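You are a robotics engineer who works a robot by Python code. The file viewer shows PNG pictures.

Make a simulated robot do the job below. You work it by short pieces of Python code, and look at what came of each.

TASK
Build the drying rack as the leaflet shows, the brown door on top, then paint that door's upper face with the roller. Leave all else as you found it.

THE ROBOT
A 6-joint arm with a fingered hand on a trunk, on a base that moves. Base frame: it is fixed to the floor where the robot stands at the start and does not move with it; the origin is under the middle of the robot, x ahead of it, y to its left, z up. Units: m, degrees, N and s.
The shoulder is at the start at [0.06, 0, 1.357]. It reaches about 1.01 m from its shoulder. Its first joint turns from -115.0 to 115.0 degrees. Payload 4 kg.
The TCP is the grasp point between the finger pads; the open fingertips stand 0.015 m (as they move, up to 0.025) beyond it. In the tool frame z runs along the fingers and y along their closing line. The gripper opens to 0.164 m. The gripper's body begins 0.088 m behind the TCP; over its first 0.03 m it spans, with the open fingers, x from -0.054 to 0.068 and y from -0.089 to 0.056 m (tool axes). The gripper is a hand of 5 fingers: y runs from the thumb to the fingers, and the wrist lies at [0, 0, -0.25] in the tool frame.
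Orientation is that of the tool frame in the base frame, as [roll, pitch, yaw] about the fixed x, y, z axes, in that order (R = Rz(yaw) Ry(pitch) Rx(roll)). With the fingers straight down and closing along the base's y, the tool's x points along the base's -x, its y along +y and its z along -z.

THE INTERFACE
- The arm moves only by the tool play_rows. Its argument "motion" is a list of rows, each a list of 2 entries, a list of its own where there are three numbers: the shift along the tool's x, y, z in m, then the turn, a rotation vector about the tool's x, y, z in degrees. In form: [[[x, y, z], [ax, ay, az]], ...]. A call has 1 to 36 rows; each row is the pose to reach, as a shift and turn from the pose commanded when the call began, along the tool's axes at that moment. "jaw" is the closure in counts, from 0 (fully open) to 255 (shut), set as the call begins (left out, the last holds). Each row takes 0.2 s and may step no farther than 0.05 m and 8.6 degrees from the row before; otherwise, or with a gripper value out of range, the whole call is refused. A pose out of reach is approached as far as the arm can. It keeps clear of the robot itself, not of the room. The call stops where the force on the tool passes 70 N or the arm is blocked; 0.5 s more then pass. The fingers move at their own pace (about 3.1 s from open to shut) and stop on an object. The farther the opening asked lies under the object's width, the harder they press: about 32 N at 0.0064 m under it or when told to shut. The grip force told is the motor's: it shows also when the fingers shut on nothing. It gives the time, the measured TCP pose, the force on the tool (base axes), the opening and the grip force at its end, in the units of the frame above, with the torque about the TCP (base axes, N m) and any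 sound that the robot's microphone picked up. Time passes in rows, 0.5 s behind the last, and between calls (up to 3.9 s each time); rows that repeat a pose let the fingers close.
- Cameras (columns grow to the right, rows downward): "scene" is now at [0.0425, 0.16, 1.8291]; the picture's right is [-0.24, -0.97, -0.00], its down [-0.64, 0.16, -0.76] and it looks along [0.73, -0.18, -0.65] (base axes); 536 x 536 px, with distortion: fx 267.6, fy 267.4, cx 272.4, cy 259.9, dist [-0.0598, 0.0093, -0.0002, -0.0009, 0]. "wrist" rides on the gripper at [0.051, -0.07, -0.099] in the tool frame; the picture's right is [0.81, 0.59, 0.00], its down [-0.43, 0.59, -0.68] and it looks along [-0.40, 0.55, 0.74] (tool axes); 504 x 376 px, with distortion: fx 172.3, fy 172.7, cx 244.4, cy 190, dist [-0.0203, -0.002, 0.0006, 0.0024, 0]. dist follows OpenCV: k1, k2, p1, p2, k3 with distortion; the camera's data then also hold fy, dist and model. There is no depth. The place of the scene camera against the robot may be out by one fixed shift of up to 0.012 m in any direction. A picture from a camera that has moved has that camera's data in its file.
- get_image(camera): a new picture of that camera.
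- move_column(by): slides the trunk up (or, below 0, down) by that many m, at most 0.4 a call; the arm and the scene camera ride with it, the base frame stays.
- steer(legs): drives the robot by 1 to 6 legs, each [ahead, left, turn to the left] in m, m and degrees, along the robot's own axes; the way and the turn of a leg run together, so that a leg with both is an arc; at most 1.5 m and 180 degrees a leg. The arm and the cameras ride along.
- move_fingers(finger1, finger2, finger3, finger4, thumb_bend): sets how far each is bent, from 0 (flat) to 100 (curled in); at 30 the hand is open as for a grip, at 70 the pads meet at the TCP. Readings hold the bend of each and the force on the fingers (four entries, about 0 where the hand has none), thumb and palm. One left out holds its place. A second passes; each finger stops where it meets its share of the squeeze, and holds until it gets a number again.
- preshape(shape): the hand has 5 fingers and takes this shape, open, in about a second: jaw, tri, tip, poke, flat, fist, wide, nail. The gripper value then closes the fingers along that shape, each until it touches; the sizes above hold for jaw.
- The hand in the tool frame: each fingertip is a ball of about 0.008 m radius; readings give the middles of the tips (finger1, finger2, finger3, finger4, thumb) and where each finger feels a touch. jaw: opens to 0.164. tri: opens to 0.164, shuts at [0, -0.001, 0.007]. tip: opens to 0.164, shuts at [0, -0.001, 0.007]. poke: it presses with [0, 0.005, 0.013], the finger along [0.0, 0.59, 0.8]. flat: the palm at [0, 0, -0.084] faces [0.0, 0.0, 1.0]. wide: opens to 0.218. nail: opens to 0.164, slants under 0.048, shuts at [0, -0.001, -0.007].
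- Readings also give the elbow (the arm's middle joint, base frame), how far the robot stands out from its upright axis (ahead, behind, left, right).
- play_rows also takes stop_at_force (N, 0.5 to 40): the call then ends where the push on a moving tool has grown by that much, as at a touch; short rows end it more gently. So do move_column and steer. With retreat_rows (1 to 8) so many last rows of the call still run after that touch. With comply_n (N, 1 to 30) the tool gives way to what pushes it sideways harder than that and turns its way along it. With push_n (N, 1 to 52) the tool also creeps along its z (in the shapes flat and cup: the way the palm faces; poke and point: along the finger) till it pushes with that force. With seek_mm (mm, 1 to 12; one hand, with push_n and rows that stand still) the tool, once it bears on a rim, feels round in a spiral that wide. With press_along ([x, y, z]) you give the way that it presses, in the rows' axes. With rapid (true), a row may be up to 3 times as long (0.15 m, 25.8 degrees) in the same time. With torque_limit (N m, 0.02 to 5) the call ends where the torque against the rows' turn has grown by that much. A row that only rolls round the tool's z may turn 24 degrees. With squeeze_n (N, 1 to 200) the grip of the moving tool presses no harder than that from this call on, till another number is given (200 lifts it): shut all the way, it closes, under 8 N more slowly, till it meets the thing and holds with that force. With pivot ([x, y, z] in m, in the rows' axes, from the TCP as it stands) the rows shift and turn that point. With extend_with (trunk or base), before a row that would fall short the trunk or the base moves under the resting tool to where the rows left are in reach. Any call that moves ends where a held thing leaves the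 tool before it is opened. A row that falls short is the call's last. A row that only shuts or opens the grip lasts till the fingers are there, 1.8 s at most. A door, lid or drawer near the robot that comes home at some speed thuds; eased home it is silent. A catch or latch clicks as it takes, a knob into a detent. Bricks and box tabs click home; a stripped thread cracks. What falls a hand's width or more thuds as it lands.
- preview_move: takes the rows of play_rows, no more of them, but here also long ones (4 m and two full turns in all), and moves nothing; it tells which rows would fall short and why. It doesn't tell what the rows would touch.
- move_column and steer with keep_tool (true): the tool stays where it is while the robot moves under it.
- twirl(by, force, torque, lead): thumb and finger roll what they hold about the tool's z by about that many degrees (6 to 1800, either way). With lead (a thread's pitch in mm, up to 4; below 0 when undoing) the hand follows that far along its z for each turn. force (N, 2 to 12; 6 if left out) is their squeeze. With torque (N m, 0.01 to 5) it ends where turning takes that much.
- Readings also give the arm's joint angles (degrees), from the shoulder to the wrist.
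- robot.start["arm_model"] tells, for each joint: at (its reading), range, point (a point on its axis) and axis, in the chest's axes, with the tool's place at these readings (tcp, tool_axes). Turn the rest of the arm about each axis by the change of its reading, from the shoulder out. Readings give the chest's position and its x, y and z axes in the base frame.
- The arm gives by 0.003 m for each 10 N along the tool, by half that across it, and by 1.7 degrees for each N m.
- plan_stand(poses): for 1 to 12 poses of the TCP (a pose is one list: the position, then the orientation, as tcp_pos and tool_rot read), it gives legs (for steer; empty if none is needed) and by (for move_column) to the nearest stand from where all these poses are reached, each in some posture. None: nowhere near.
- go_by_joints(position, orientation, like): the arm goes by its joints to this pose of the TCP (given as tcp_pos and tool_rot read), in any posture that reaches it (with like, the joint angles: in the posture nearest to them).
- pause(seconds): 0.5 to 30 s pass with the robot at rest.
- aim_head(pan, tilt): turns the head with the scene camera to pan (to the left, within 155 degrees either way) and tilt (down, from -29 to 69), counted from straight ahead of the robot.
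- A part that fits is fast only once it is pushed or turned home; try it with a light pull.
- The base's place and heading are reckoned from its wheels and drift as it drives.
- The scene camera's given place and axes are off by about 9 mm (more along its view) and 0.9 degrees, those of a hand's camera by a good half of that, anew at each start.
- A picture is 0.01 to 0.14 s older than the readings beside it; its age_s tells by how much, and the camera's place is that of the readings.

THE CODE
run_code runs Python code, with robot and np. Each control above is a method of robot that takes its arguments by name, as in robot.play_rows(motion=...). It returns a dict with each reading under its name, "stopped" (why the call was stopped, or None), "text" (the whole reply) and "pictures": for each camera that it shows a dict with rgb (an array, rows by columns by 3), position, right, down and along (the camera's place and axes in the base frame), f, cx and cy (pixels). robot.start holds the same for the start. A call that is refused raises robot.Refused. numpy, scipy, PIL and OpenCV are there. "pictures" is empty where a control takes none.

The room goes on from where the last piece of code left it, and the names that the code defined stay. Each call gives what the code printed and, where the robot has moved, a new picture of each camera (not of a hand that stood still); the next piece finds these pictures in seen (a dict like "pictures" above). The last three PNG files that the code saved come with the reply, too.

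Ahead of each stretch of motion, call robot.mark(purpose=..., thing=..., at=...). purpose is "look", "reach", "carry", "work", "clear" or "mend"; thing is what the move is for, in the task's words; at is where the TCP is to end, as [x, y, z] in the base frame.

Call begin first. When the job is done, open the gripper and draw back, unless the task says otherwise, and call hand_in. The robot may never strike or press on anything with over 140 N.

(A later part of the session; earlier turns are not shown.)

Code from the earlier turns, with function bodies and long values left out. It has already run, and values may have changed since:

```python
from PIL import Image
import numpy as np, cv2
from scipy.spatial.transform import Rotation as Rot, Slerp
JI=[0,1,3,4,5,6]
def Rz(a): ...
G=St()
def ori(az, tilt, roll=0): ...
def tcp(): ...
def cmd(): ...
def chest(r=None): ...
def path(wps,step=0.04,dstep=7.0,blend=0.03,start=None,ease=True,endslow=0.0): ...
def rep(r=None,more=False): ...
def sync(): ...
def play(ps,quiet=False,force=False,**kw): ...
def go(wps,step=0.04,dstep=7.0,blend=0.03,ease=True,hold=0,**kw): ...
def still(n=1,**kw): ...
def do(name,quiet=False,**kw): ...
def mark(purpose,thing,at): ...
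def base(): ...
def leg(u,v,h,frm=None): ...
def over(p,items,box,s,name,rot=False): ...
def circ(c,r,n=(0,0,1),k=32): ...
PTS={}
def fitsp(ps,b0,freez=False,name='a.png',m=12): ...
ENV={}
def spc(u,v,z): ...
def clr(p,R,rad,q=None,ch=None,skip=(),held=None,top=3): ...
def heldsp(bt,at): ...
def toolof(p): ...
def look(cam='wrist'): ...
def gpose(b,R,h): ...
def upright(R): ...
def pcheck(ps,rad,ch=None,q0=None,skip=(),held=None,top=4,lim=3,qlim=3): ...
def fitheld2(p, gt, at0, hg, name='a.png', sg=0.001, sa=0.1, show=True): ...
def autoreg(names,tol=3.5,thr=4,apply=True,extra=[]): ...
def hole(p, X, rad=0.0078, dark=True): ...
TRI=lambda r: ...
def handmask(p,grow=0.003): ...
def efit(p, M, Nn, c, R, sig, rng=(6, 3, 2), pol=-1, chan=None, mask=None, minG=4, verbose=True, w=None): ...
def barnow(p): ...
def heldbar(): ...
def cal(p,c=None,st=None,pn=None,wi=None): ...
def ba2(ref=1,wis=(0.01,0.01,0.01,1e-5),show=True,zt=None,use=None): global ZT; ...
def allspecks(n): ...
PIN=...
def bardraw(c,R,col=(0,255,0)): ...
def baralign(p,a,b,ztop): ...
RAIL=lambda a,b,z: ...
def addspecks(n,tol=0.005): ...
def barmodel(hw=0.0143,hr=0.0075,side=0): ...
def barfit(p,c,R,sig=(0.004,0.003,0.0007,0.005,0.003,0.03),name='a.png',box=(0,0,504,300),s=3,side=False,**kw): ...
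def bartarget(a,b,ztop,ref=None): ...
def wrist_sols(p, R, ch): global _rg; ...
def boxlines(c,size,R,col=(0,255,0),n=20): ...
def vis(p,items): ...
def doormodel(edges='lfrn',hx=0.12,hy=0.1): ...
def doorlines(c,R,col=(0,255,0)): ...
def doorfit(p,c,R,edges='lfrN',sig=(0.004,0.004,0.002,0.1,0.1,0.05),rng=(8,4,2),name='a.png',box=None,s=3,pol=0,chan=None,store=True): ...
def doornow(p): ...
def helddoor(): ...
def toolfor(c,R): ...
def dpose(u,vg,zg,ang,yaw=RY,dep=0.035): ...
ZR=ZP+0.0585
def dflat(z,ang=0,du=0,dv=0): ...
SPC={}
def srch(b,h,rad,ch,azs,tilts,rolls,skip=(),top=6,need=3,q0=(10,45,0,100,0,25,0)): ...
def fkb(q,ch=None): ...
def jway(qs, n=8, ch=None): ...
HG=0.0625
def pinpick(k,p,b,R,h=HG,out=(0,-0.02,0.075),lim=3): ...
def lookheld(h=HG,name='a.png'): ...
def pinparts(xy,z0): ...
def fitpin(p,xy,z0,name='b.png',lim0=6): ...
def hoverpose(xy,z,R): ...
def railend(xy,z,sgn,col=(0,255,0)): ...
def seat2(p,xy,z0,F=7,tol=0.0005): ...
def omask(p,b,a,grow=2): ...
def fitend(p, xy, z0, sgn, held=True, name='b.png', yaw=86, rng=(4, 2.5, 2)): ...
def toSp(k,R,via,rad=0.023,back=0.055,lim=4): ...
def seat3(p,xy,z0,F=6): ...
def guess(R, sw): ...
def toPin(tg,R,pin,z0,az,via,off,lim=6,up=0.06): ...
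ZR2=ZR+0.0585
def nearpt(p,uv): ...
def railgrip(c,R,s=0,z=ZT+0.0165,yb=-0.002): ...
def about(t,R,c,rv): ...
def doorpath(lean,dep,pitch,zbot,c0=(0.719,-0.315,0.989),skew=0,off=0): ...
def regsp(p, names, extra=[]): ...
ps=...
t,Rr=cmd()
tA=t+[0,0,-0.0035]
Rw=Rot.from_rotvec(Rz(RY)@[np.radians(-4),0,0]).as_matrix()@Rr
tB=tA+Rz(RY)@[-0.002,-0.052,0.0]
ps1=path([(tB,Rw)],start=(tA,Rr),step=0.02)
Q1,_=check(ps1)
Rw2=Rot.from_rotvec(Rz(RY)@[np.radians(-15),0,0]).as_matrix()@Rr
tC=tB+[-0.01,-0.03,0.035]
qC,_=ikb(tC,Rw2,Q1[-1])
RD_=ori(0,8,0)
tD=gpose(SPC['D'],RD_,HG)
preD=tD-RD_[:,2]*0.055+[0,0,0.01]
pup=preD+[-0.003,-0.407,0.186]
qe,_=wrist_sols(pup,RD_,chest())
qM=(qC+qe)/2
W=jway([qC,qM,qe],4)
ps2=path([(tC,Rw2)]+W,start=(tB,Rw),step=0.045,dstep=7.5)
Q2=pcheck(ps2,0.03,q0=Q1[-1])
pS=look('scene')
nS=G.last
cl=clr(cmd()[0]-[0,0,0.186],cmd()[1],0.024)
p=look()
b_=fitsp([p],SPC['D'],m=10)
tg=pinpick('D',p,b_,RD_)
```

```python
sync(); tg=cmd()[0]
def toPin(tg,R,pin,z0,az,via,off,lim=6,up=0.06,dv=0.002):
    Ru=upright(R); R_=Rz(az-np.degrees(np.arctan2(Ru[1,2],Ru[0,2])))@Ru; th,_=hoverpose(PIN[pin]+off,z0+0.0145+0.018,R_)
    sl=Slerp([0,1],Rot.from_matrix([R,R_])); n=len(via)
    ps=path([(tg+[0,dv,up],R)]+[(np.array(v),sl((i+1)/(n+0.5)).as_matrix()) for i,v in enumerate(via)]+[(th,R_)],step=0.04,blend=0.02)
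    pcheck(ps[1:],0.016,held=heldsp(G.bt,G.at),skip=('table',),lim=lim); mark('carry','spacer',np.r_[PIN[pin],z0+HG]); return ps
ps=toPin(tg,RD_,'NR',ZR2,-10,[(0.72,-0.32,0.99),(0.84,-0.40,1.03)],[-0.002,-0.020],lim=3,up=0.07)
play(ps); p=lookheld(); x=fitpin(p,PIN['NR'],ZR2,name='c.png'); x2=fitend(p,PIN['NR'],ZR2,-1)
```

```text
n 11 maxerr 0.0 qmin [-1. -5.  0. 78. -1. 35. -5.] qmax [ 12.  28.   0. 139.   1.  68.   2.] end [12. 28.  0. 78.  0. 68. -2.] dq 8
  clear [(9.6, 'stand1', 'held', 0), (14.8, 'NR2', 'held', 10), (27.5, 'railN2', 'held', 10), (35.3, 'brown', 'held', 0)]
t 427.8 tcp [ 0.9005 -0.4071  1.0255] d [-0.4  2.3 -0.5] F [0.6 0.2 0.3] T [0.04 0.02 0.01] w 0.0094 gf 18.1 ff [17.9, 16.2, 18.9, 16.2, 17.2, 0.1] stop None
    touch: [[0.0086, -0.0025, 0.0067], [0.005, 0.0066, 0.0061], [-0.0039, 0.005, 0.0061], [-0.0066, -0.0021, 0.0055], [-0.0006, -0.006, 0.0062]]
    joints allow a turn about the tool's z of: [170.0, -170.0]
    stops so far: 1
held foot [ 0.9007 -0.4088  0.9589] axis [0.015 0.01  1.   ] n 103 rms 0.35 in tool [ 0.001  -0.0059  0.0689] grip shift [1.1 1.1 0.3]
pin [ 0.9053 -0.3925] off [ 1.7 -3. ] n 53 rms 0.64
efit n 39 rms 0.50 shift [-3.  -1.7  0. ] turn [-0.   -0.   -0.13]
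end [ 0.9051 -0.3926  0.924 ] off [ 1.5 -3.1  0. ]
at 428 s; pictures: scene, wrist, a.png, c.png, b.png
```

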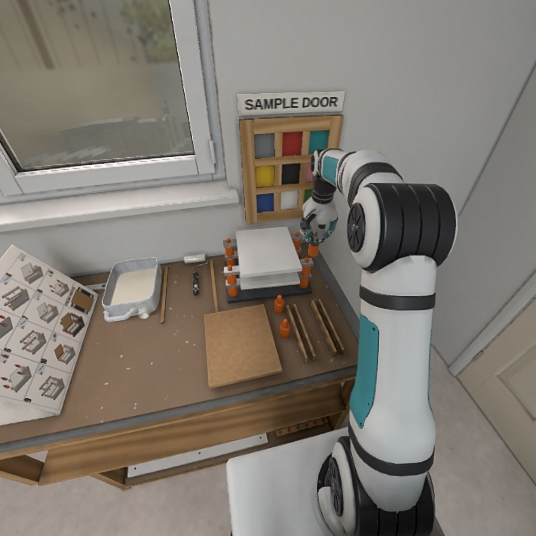

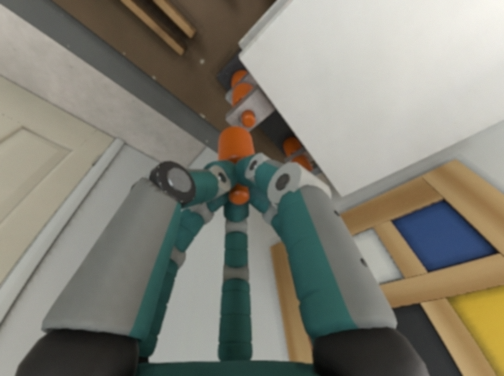

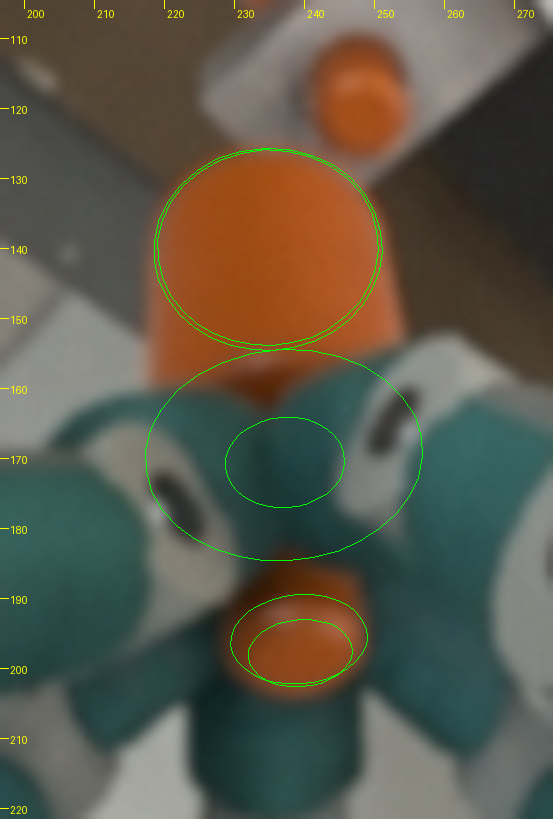

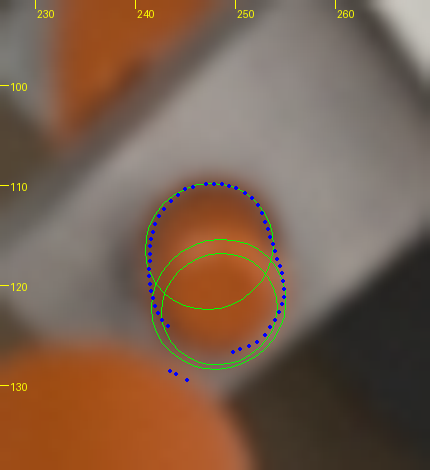

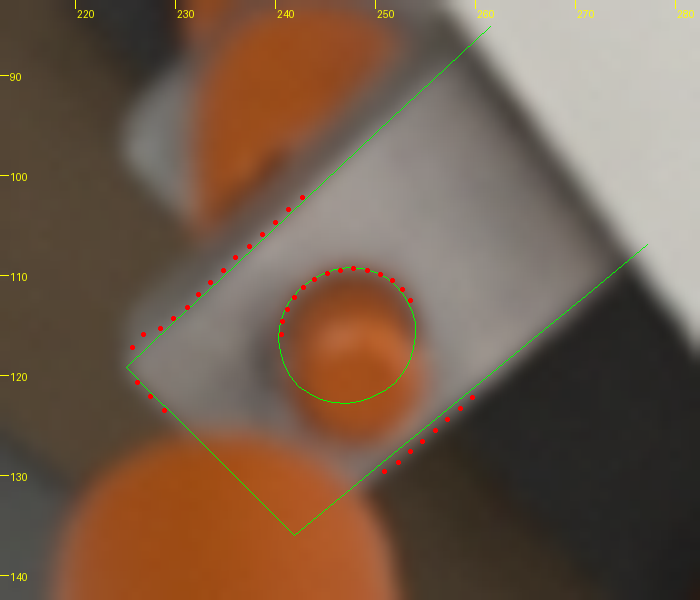

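```python
p=seat3(p,(x+x2)/2,ZR2)
b_,a_=fitheld2(p,G.gt,G.at,HG)
```

```text
foot [ 0.9067 -0.392   0.9251] over seat 1.1 mm F [-1.1  0.2  1.6] True
held foot [ 0.906  -0.3915  0.925 ] axis [ 0.005 -0.019  1.   ] n 99 rms 0.39 in tool [ 0.0013 -0.0067  0.0689] grip shift [0.6 0.8 0.3]
at 431 s; pictures: scene, wrist, a.png
```

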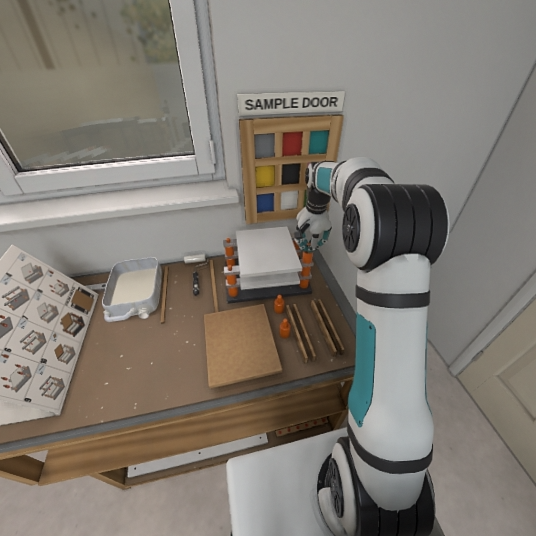

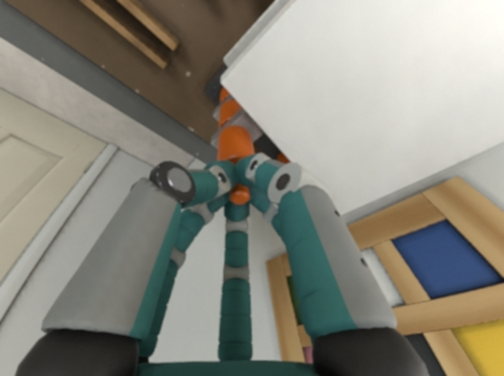

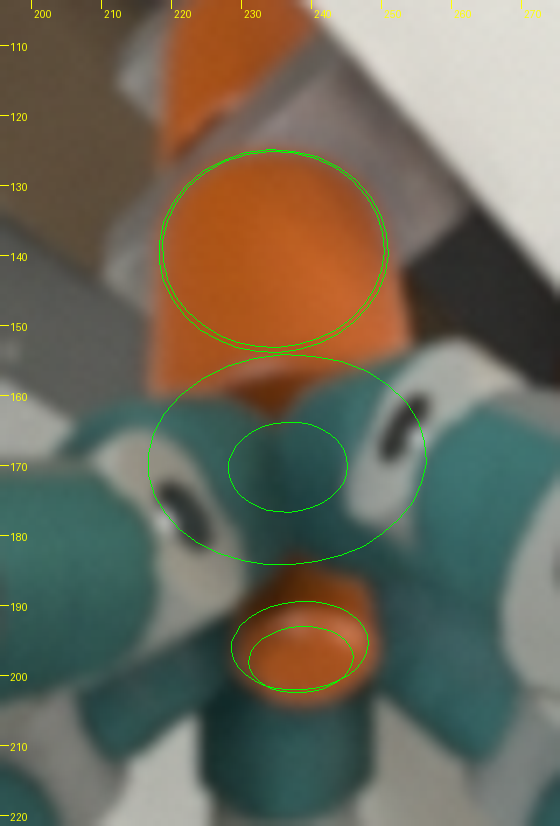

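```python
ENV['NR3']=spc(0.905,-0.391,ZR2)
RC_=ori(0,24,0)
ps,tg=toSp('C',RC_,[(0.85,-0.36,1.03),(0.74,-0.29,0.975)])
print([clr(*x,0.024,top=1)[0] for x in ps[:4]])
mark('clear','spacer',cmd()[0]+[0,0,0.03]); still(2,jaw=205,quiet=True)
mark('reach','spacer',tg); play(ps,jaw=208)
p=look(); b_=fitsp([p],SPC['C'],m=8)
```

```text
n 8 maxerr 0.0 qmin [-2. -5.  0. 94. -2. 19. -2.] qmax [  9.  17.   0. 142.   1.  58.   4.] end [ -2.  -5.   0. 142.  -2.  19.   4.] dq 10
  clear [(23.6, 'NR3', 'tip2', 0), (47.7, 'C', 'tip4', 7), (68.7, 'doorL2', 'tip2', 2), (75.9, 'stand1', 'tip4', 7)]
[(10.3, 'NR3', 'tip0'), (17.1, 'NR3', 'tip2'), (23.4, 'NR3', 'tip2'), (44.4, 'NR3', 'tip2')]
t 435.3 tcp [ 0.7051 -0.2701  0.9166] d [ 0.4  0.3 -1.9] F [ 0.   0.1 -0.6] T [-0.03  0.01 -0.02] w 0.0307 gf 0.1 ff [0.1, 0.1, 0.0, 0.1, 0.0, 0.1] stop None
    joints allow a turn about the tool's z of: [170.0, -170.0]
    stops so far: 1
spacer [ 0.7286 -0.272   0.7894] rms 0.20 n 202
at 435 s; pictures: scene, wrist, a.png
```

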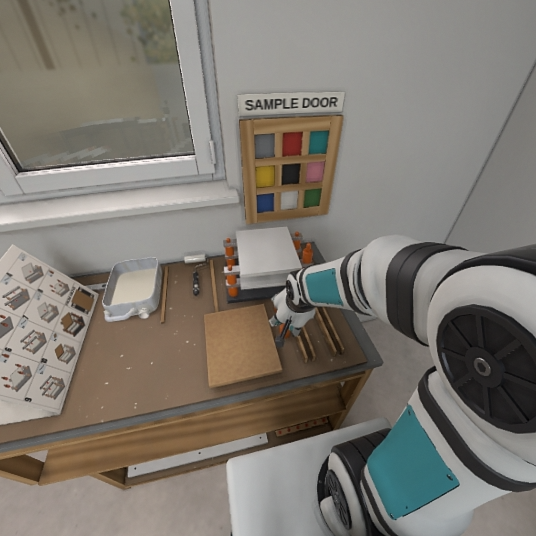

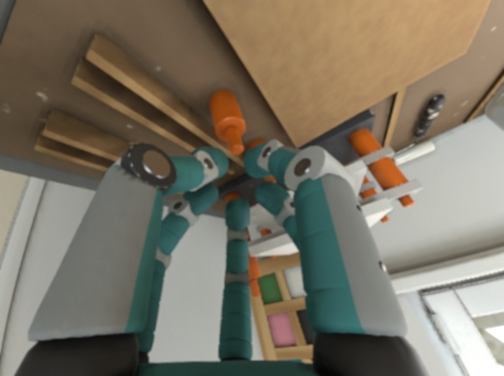

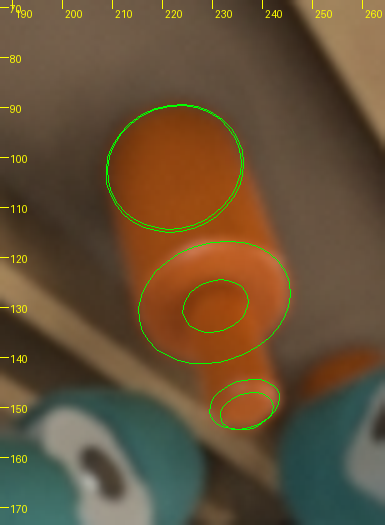

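```python
tg=pinpick('C',p,b_,RC_); guess(RC_,7)
ps=toPin(tg,RC_,'FR',ZR2,-8,[(0.79,-0.28,1.01),(0.90,-0.30,1.035),(1.01,-0.385,1.035)],[-0.002,-0.020],lim=4,up=0.07)
play(ps); p=lookheld(); x=fitpin(p,PIN['FR']+[0.001,-0.003],ZR2,name='c.png'); x2=fitend(p,x,ZR2,-1)
```

```text
n 6 maxerr 0.0 qmin [ -1.  -3.   0. 140.  -3.   9.   3.] qmax [ -1.   7.   0. 142.  -2.  18.   4.] end [ -1.   7.   0. 140.  -3.   9.   4.] dq 3
  clear [(18.7, 'stand1', 'tip3', 5), (22.1, 'brown', 'tip0', 5), (44.2, 'table', 'tip4', 5), (59.8, 'B', 'tip2', 5)]
t 439.5 tcp [ 0.7251 -0.2718  0.8576] d [-0.1 -1.  -3.2] F [-0.4  0.8  1.7] T [0.06 0.05 0.02] w 0.0098 gf 18.1 ff [17.3, 15.3, 16.3, 13.1, 17.6, 0.0] stop None
    mean force: [-0.25, -0.03, 0.52]
    touch: [[0.0074, -0.0023, 0.0072], [0.0052, 0.0054, 0.005], [-0.0041, 0.006, 0.0064], [-0.0053, -0.0021, 0.0058], [0.0007, -0.0069, 0.006]]
    joints allow a turn about the tool's z of: [170.0, -180.0]
    stops so far: 1
tips r [0.0127 0.0134 0.0111 0.0111 0.013 ]
n 13 maxerr 0.0 qmin [-2. -3.  0. 46. -2. 16. -3.] qmax [ 11.  49.   0. 139.   1.  68.   4.] end [11. 49.  0. 46.  1. 68. -3.] dq 11
  clear [(12.7, 'doorL2', 'held', 5), (14.7, 'FR2', 'held', 12), (19.5, 'stand1', 'held', 0), (27.5, 'railF2', 'held', 12)]
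t 443.6 tcp [ 1.05   -0.4181  1.0231] d [ 0.3 -0.8 -2.6] F [-0.1 -0.3 -0.5] T [ 0.02 -0.01  0.01] w 0.0088 gf 18.3 ff [19.0, 16.3, 18.1, 12.9, 18.0, 0.0] stop None
    touch: [[0.0062, -0.0019, 0.0062], [0.005, 0.0057, 0.0051], [-0.0041, 0.0062, 0.0059], [-0.0055, -0.0022, 0.0068], [0.0014, -0.008, 0.0067]]
    joints allow a turn about the tool's z of: [170.0, -170.0]
    stops so far: 1
held foot [ 1.0558 -0.4208  0.9536] axis [-0.063  0.024  0.998] n 114 rms 0.18 in tool [-0.0004 -0.014   0.0679] grip shift [0.6 0.3 0. ]
pin [ 1.0542 -0.4016] off [-0.5 -1.1] n 71 rms 0.59
efit n 45 rms 0.53 shift [-0.8 -0.2  0. ] turn [-0.    0.   -0.04]
end [ 1.0543 -0.4023  0.924 ] off [ 0.2 -0.8  0. ]
at 444 s; pictures: scene, wrist, a.png, c.png, b.png
```

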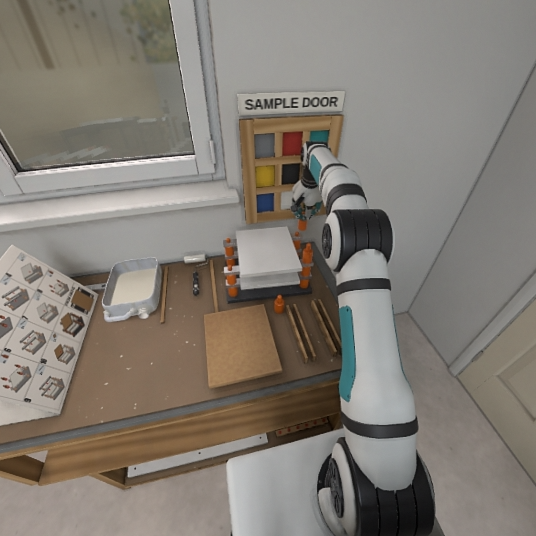

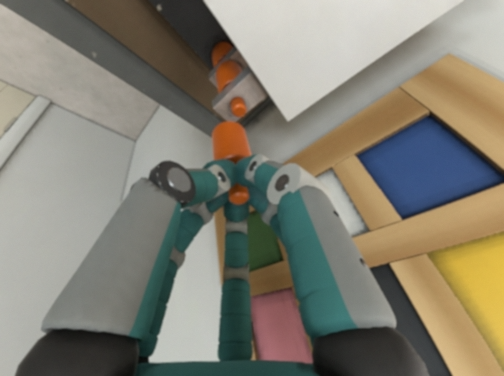

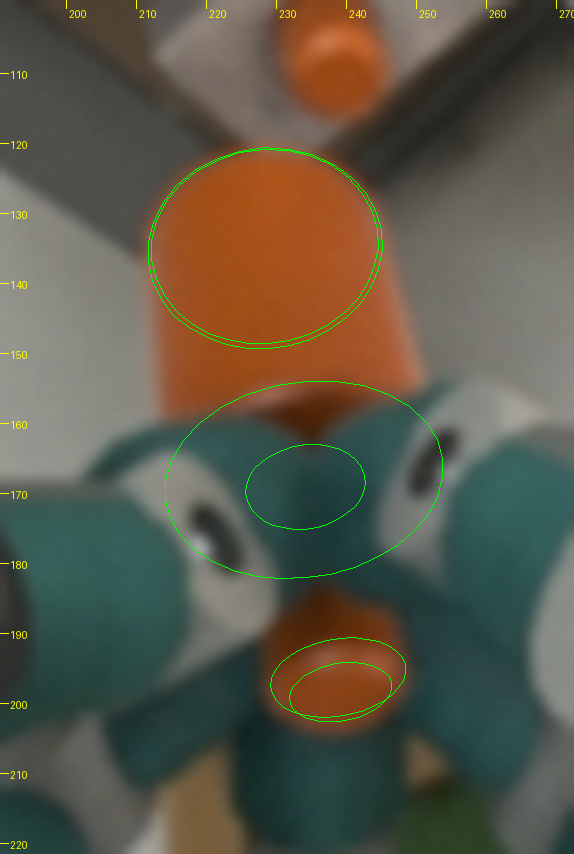

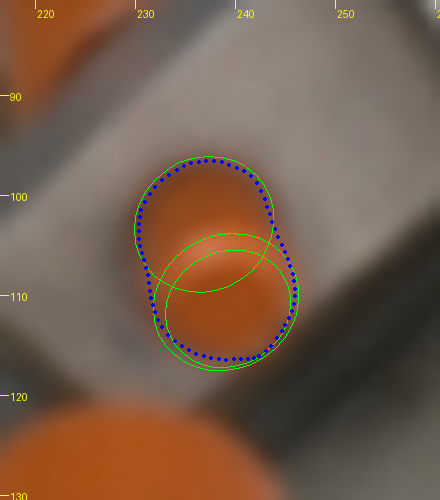

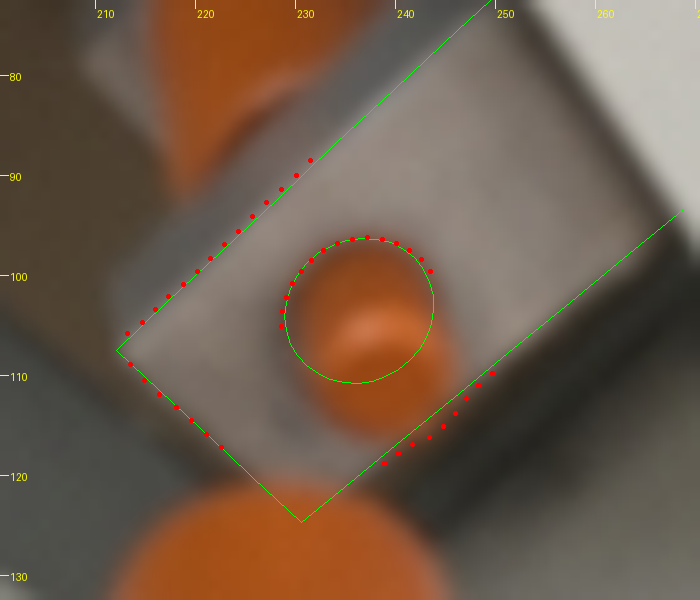

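```python
p=seat3(p,(x+x2)/2,ZR2)
b_,a_=fitheld2(p,G.gt,G.at,HG); print(G.r['joint angles'])
```

```text
foot [ 1.054  -0.4009  0.9264] over seat 2.4 mm F [ 0.3 -0.   1.2] True
held foot [ 1.0541 -0.4014  0.9266] axis [-0.002  0.012  1.   ] n 113 rms 0.29 in tool [-0.0009 -0.0138  0.0678] grip shift [0.6 0.8 0.2]
[9.6, 52.5, 0.0, 43.8, 1.5, 70.1, -1.5]
at 447 s; pictures: scene, wrist, a.png
```

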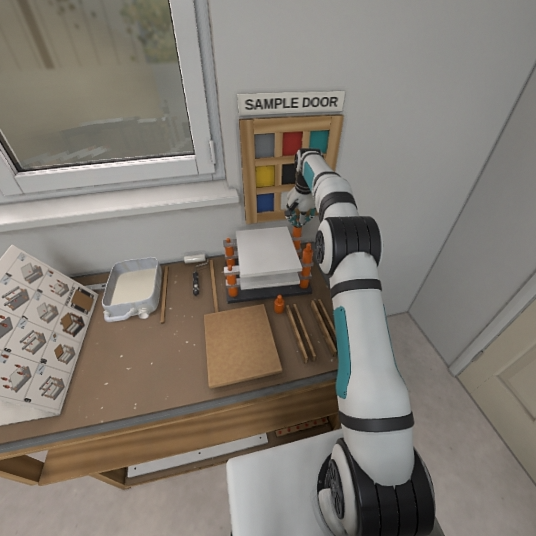

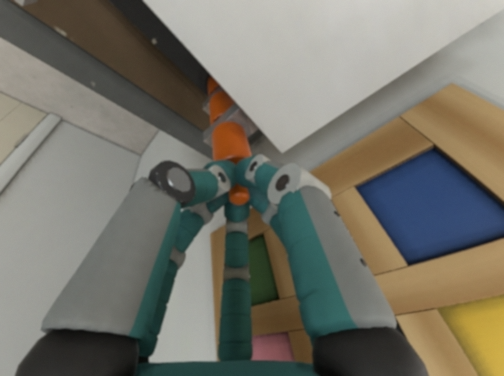

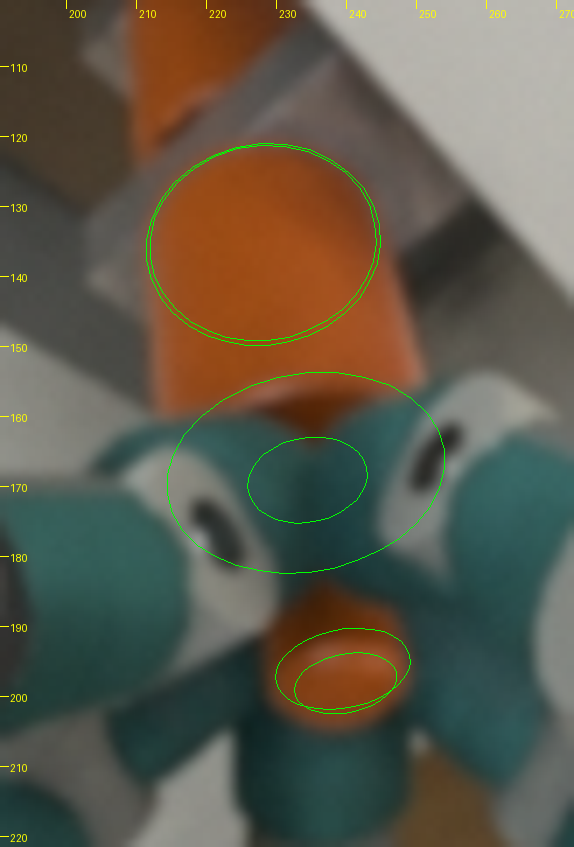

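```python
ENV['FR3']=spc(1.0545,-0.400,ZR2)
RB_=ori(0,31,0)
ps,tg=toSp('B',RB_,[(1.0,-0.36,1.035),(0.88,-0.29,1.02),(0.81,-0.278,0.97)])
print([clr(*x,0.024,top=1)[0] for x in ps[:4]])
mark('clear','spacer',cmd()[0]+[0,0,0.03]); still(2,jaw=205,quiet=True)
mark('reach','spacer',tg); play(ps,jaw=208)
p=look(); b_=fitsp([p],SPC['B'],m=8)
```

```text
n 10 maxerr 0.0 qmin [-1.  4.  0. 63. -2. 10. -1.] qmax [  8.  39.   0. 133.   2.  62.   4.] end [ -1.   6.   0. 133.  -2.  10.   3.] dq 12
  clear [(28.9, 'FR3', 'tip2', 0), (34.1, 'doorL2', 'tip2', 7), (37.2, 'NR3', 'mid3', 2), (47.3, 'B', 'tip4', 9)]
[(11.1, 'FR3', 'tip2'), (17.9, 'FR3', 'tip2'), (28.7, 'FR3', 'tip2'), (50.5, 'NR3', 'mid4')]
t 452.4 tcp [ 0.7933 -0.2796  0.9162] d [-1.3 -3.4  1.2] F [-0.1  0.2  0.1] T [-0.04  0.02  0.04] w 0.03 gf 0.0 ff [0.1, 0.0, 0.1, 0.0, 0.0, 0.1] stop None
    joints allow a turn about the tool's z of: [170.0, -170.0]
    stops so far: 1
spacer [ 0.8264 -0.2773  0.7894] rms 0.26 n 208
at 452 s; pictures: scene, wrist, a.png
```

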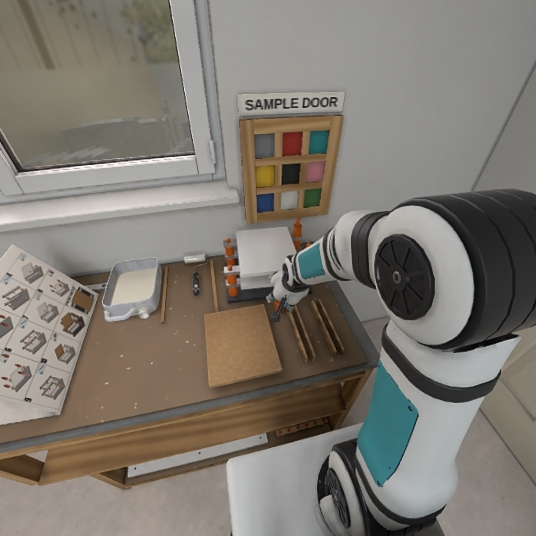

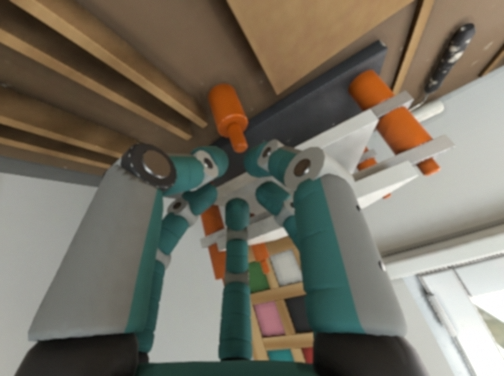

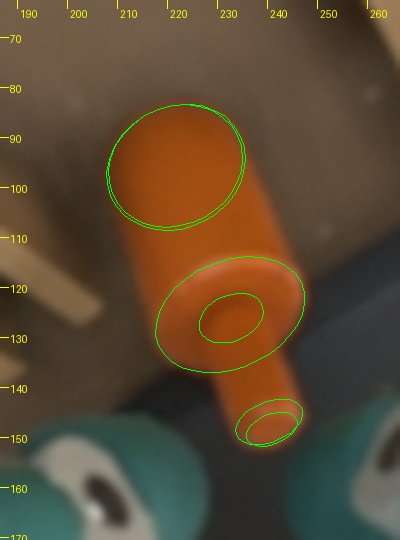

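```python
pS=look('scene'); Image.fromarray(pS['rgb']).resize((1072,1072),Image.BICUBIC).save('a.png')
Image.fromarray(p['rgb']).resize((1008,752),Image.BICUBIC).save('b.png')
print(list(ENV.keys())); rep(more=True); print(base(), chest())
```

```text
['table', 'wall', 'sill', 'board', 'leaflet', 'tray', 'plate', 'brown', 'b5', 'b6', 'roller', 'B', 'FL1', 'L', 'NR1', 'FR1', 'NL1', 'stripL', 'stripR', 'sleeve', 'tray2', 'railN1', 'stand1', 'stand2', 'railF1', 'doorL1', 'NL2', 'FL2', 'FR2', 'NR2', 'railF2', 'railN2', 'doorL2', 'NR3', 'FR3']
t 452.4 tcp [ 0.7933 -0.2796  0.9162] d [-1.3 -3.4  1.2] F [-0.1  0.2  0.1] T [-0.04  0.02  0.04] w 0.03 gf 0.0 ff [0.1, 0.0, 0.1, 0.0, 0.0, 0.1] stop None
    bend: [62.0, 63.0, 63.0, 62.0, 63.0]
    fingertips: [[0.0221, -0.0065, 0.007], [0.013, 0.0194, 0.0075], [-0.0128, 0.0193, 0.0073], [-0.0224, -0.007, 0.0074], [-0.0003, -0.0232, 0.0072]]
    joint angles: [0.1, 6.2, 0.0, 132.4, 0.2, 10.6, -0.6]
    joints allow a turn about the tool's z of: [170.0, -170.0]
    robot x, y, heading: [0.2582, -0.2306, 7.5]
    chest position: [0.2586, -0.2326, 1.0607]
    stops so far: 1
[ 0.2322 -0.2776 -0.0538] (array([ 0.2324, -0.2797,  1.0607]), array([[ 1.    , -0.0025,  0.001 ],
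       [ 0.0025,  1.    ,  0.0008],
       [-0.001 , -0.0008,  1.    ]]))
at 452 s; pictures: a.png, b.png
```

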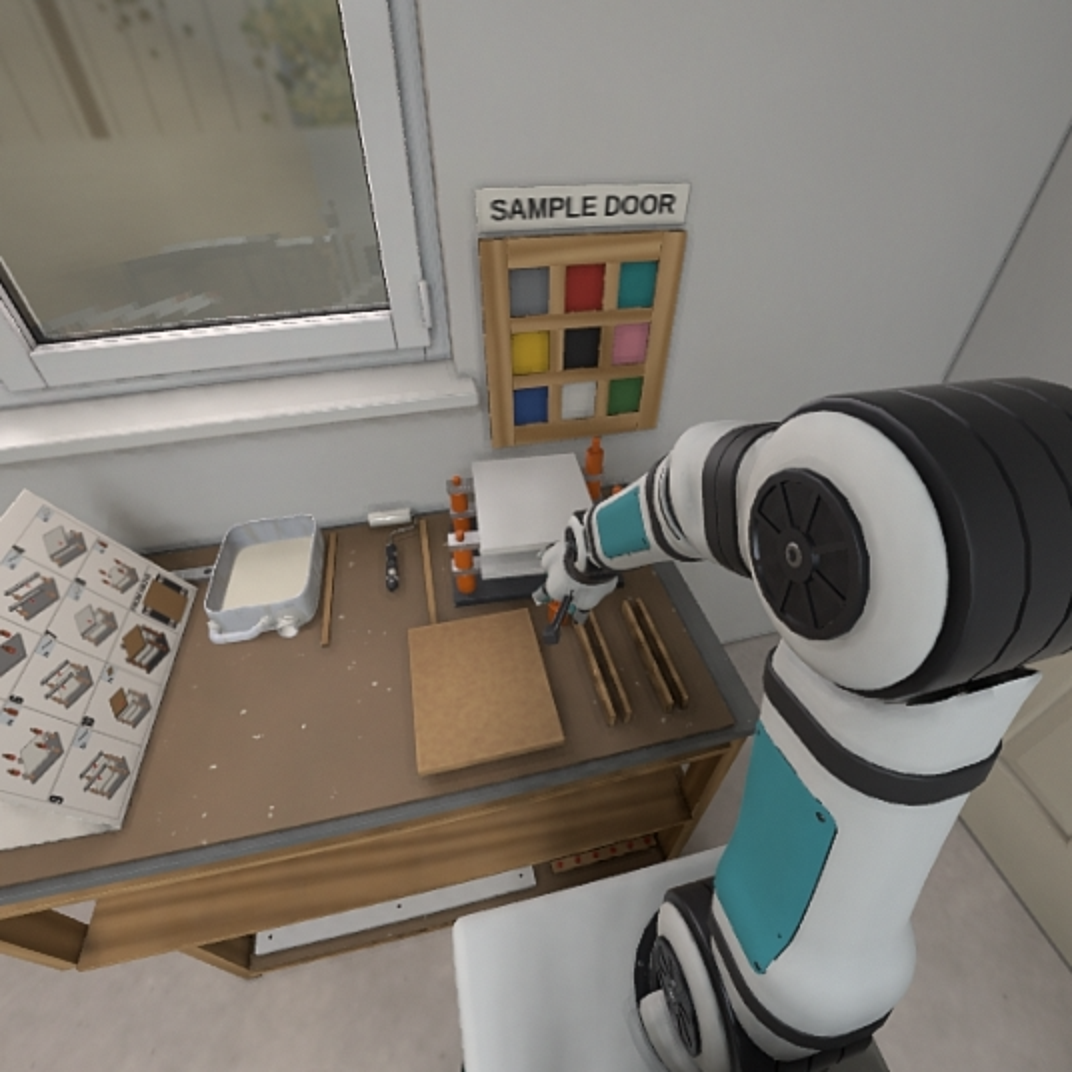

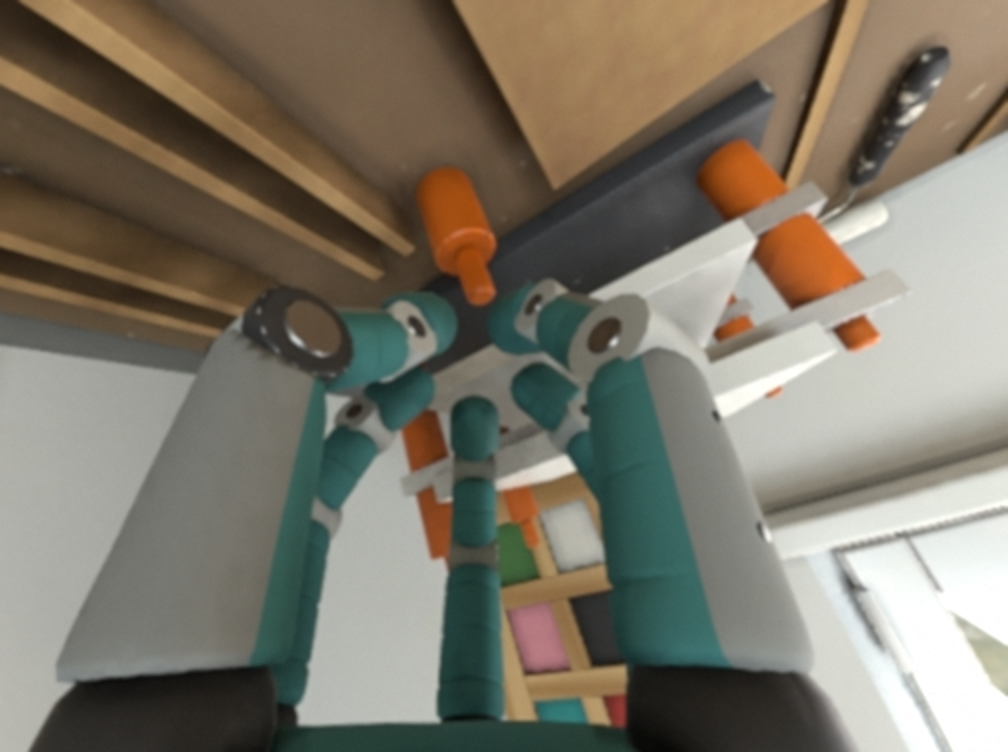

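```python
print(b_, RB_.round(2))
tg=pinpick('B',p,b_,RB_); guess(RB_,10)
print(tg, G.at, G.bt, upright(RB_).round(3))
```

```text
[ 0.8264 -0.2773  0.7894] [[-0.    0.86  0.52]
 [ 1.    0.    0.  ]
 [-0.    0.52 -0.86]]
n 6 maxerr 0.0 qmin [ -0.   7.   0. 128.  -1.   3.  -1.] qmax [  0.  18.   0. 132.   1.  10.   2.] end [ -0.  18.   0. 128.  -1.   3.   2.] dq 3
  clear [(11.2, 'doorL1', 'tip2', 5), (14.5, 'doorL2', 'mid2', 3), (17.3, 'stand1', 'tip4', 5), (24.7, 'brown', 'tip0', 5)]
t 455.5 tcp [ 0.8225 -0.2752  0.8589] d [-1.9 -2.   1.5] F [-0.3  0.7  0.9] T [ 0.02  0.04 -0.03] w 0.0139 gf 18.1 ff [18.7, 14.6, 15.0, 20.6, 9.3, 0.0] stop None
    mean force: [-0.08, -0.1, 0.44]
    touch: [[0.0056, -0.0034, 0.0067], [0.0056, 0.007, 0.0041], [-0.0051, 0.0077, 0.0041], [-0.0062, -0.001, 0.0073], [-0.0007, -0.0063, 0.0053]]
    joints allow a turn about the tool's z of: [180.0, -190.0]
    stops so far: 1
tips r [0.012  0.0143 0.0129 0.0119 0.0101]
[ 0.8243 -0.2732  0.8574] [-0.      0.3584 -0.9336] [ 0.     -0.0224  0.0653] [[-0.     0.934  0.358]
 [ 1.     0.    -0.   ]
 [-0.     0.358 -0.934]]
at 456 s; pictures: scene, wrist
```

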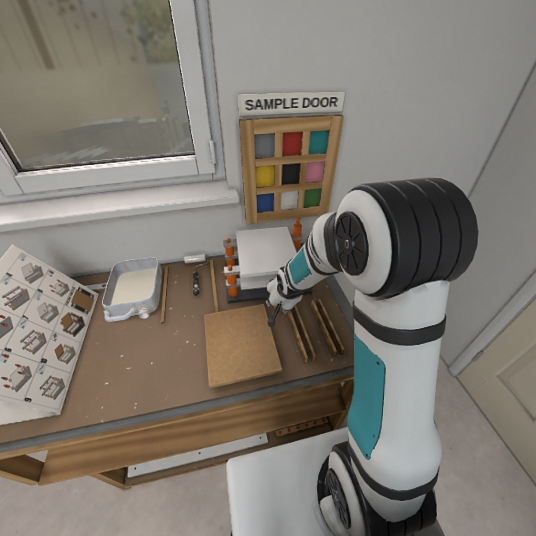

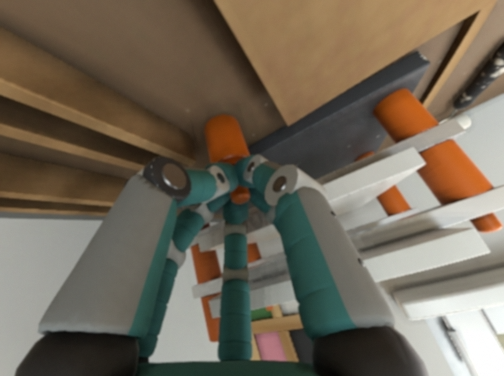

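```python
at_g,bt_g=G.at.copy(),G.bt.copy()
G.at=RB_.T@np.array([0,0,1.]); guess(RB_,4)
p=lookheld(); print('tilt of hand to spacer',np.degrees(np.arccos(-G.at[2])))
G.at,G.bt=at_g,bt_g
try:
    ps=toPin(tg,RB_,'FL',ZR2,5,[(0.812,-0.27,1.035),(0.92,-0.22,1.05),(1.02,-0.175,1.04)],off=np.array([-0.008,-0.02]),up=0.1)
except AssertionError as e: print(e)
for k in ('sill','wall','board'): print(k,ENV[k][1]-ENV[k][2],ENV[k][1]+ENV[k][2])
```

```text
held foot [ 0.8339 -0.2782  0.7911] axis [-0.142  0.021  0.99 ] n 139 rms 0.19 in tool [-0.0005 -0.0235  0.0647] grip shift [0.3 0.6 0.2]
tilt of hand to spacer 22.449350590221247
n 13 maxerr 0.0 qmin [-9.  0.  0. 51. -3.  9. -0.] qmax [ -1.  47.   0. 127.   0.  62.   5.] end [-9. 47.  0. 51. -2. 62.  5.] dq 11
  clear [(13.8, 'doorL1', 'held', 1), (13.8, 'doorL2', 'mid2', 0), (15.4, 'FL2', 'held', 12), (18.6, 'stand1', 'held', 0)]
sill [ 1.123 -0.195  1.05 ] [1.3   1.5   1.083]
wall [ 1.183 -1.4    0.   ] [1.5 2.  2. ]
board [ 1.163 -0.58   0.92 ] [ 1.3  -0.2   1.35]
at 456 s; pictures: a.png
```

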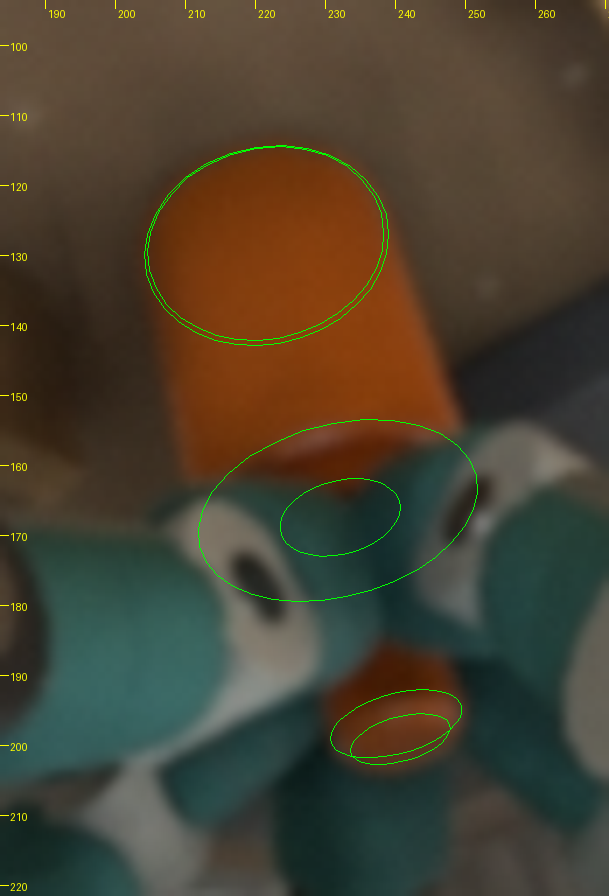

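```python
Rf=ps[-1][1]; ts,_=hoverpose(PIN['FL'],ZR2,Rf); print(clr(ts,Rf,0.016,top=5),clr(ts+[0,0,0.02],Rf,0.016,top=5),clr(ts,Rf,0.025,top=5))
play(ps); p=lookheld(); print('tilt',np.degrees(np.arccos(-G.at[2])))
x=fitpin(p,PIN['FL'],ZR2); x2=fitend(p,x,ZR2,+1,name='c.png')
```

```text
[(17.4, 'sill', 'prox2'), (34.3, 'FL2', 'tip4'), (39.7, 'doorL2', 'tip3'), (47.9, 'railF2', 'tip4'), (65.3, 'board', 'prox2')] [(17.2, 'sill', 'prox2'), (53.6, 'FL2', 'tip4'), (59.2, 'doorL2', 'tip3'), (65.3, 'board', 'prox2'), (67.9, 'railF2', 'tip4')] [(12.7, 'sill', 'prox2'), (34.7, 'FL2', 'tip4'), (37.2, 'doorL2', 'tip3'), (46.2, 'railF2', 'tip4'), (59.8, 'board', 'prox2')]
t 459.4 tcp [ 1.0596 -0.1612  1.0269] d [-1.1 -3.   1.4] F [0.3 0.9 0. ] T [ 0.01 -0.01  0.03] w 0.014 gf 18.0 ff [19.3, 15.3, 16.6, 19.7, 9.7, 0.0] stop None
    touch: [[0.0057, -0.0025, 0.0069], [0.0063, 0.0065, 0.0042], [-0.0053, 0.007, 0.0054], [-0.0053, -0.0027, 0.0065], [-0.0009, -0.0061, 0.0048]]
    joints allow a turn about the tool's z of: [160.0, -170.0]
    stops so far: 1
held foot [ 1.0674 -0.1603  0.9585] axis [-0.059  0.018  0.998] n 125 rms 0.22 in tool [-0.0009 -0.0184  0.0671] grip shift [ 0.5  0.5 -0.3]
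tilt 17.515324337527623
pin [ 1.0733 -0.1409] off [ 2.1 -2.9] n 69 rms 0.34
efit n 39 rms 0.39 shift [-0.2  0.5  0. ] turn [-0.    0.    0.06]
end [ 1.0728 -0.1411  0.924 ] off [-0.5 -0.2  0. ]
at 459 s; pictures: scene, wrist, a.png, b.png, c.png
```

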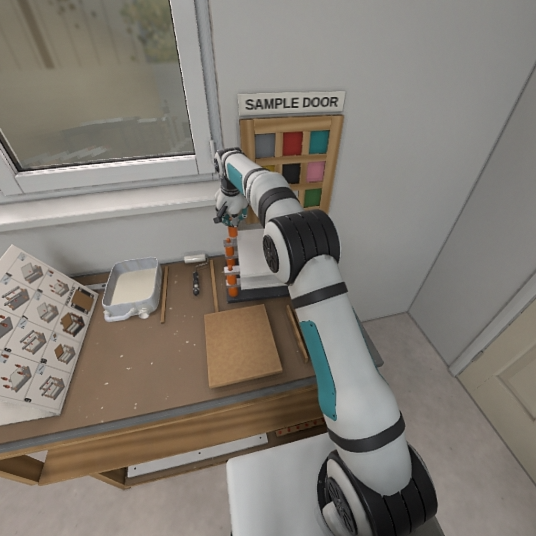

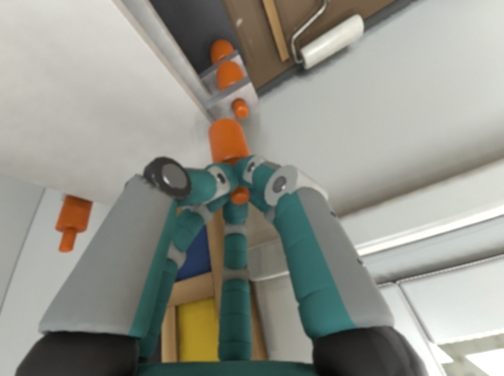

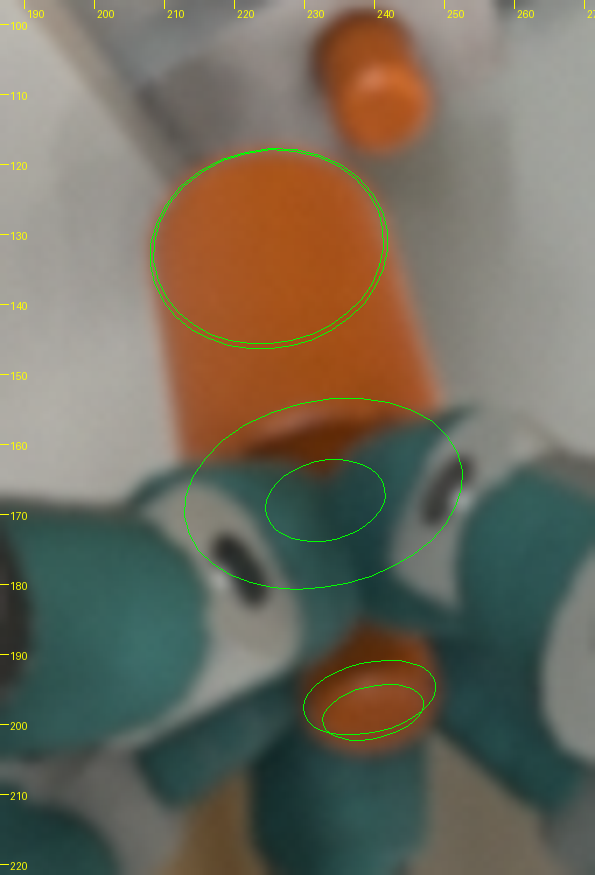

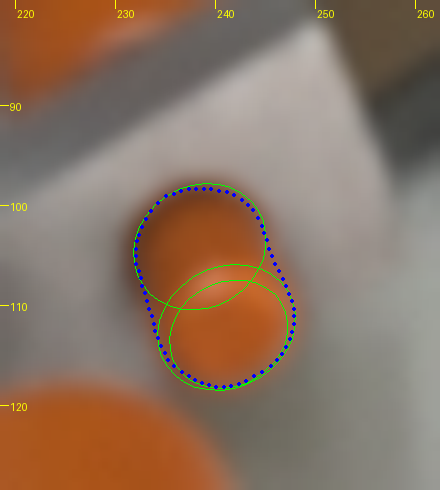

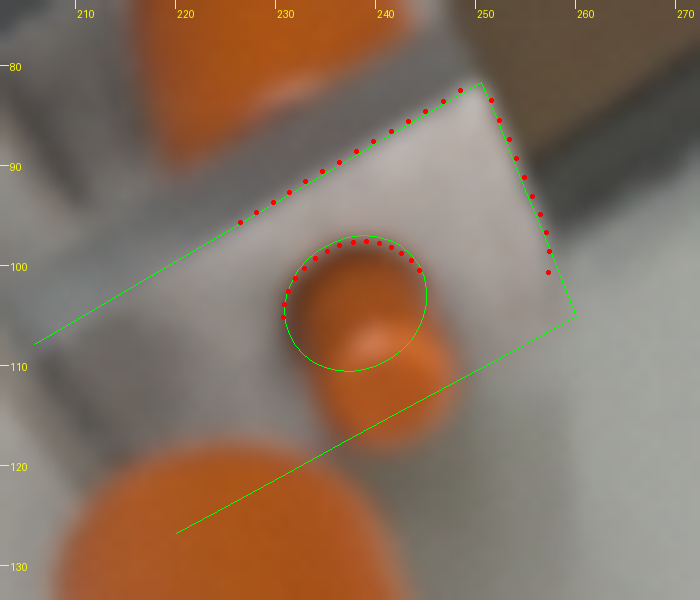

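```python
xy=(x+x2)/2; Rf=upright(toolof(p)[1]); ts,_=hoverpose(xy,ZR2,Rf)
print(clr(ts,Rf,0.013,top=2),clr(ts+[0,0,0.02],Rf,0.013,top=2),clr(ts,Rf,0.023,top=2))
L=[(np.array([[1.123,v,z] for v in np.linspace(-0.195,0.05,30)]),(0,255,0)) for z in (1.05,1.083)]
over(p,vis(p,L),(200,150,504,376),3,'a.png')
```

```text
[(14.2, 'sill', 'prox2'), (35.7, 'FL2', 'tip4')] [(13.6, 'sill', 'prox2'), (55.4, 'FL2', 'tip4')] [(8.3, 'sill', 'prox2'), (36.0, 'FL2', 'tip4')]
at 459 s; pictures: a.png
```

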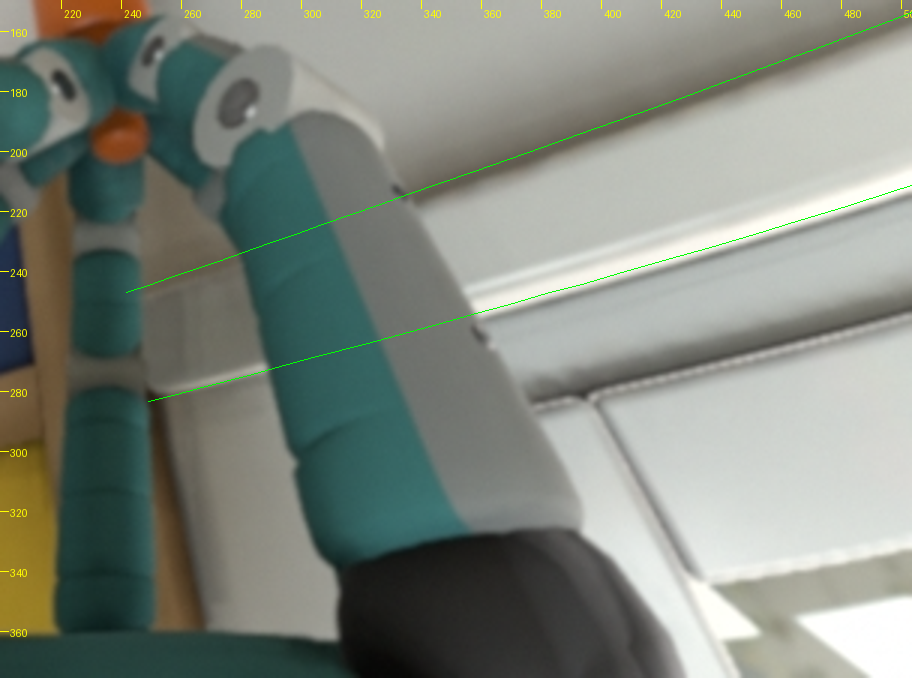

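```python
p=seat3(p,xy,ZR2); rep()
```

```text
foot [ 1.0708 -0.141   0.9267] over seat 2.7 mm F [-1.2  0.5  1.3] True
t 462.8 tcp [ 1.0679 -0.1412  0.9961] d [0. 0. 0.] F [-1.2  0.5  1.3] T [-0.02 -0.01  0.  ] w 0.0138 gf 18.4 ff [19.3, 15.8, 16.9, 19.9, 9.7, 0.1] stop stopped in row 8: the force on the tool changed by as much as was asked; the commanded pose now lies on the row's line, as far along as the tool got
    touch: [[0.006, -0.0024, 0.0068], [0.0056, 0.007, 0.0051], [-0.0053, 0.0073, 0.0044], [-0.0063, -0.0016, 0.0067], [-0.0003, -0.006, 0.0052]]
    joints allow a turn about the tool's z of: [160.0, -170.0]
    stops so far: 1
    stopped in row 8: the force on the tool changed by as much as was asked; the commanded pose now lies on the row's line, as far along as the tool got
at 463 s; pictures: scene, wrist
```

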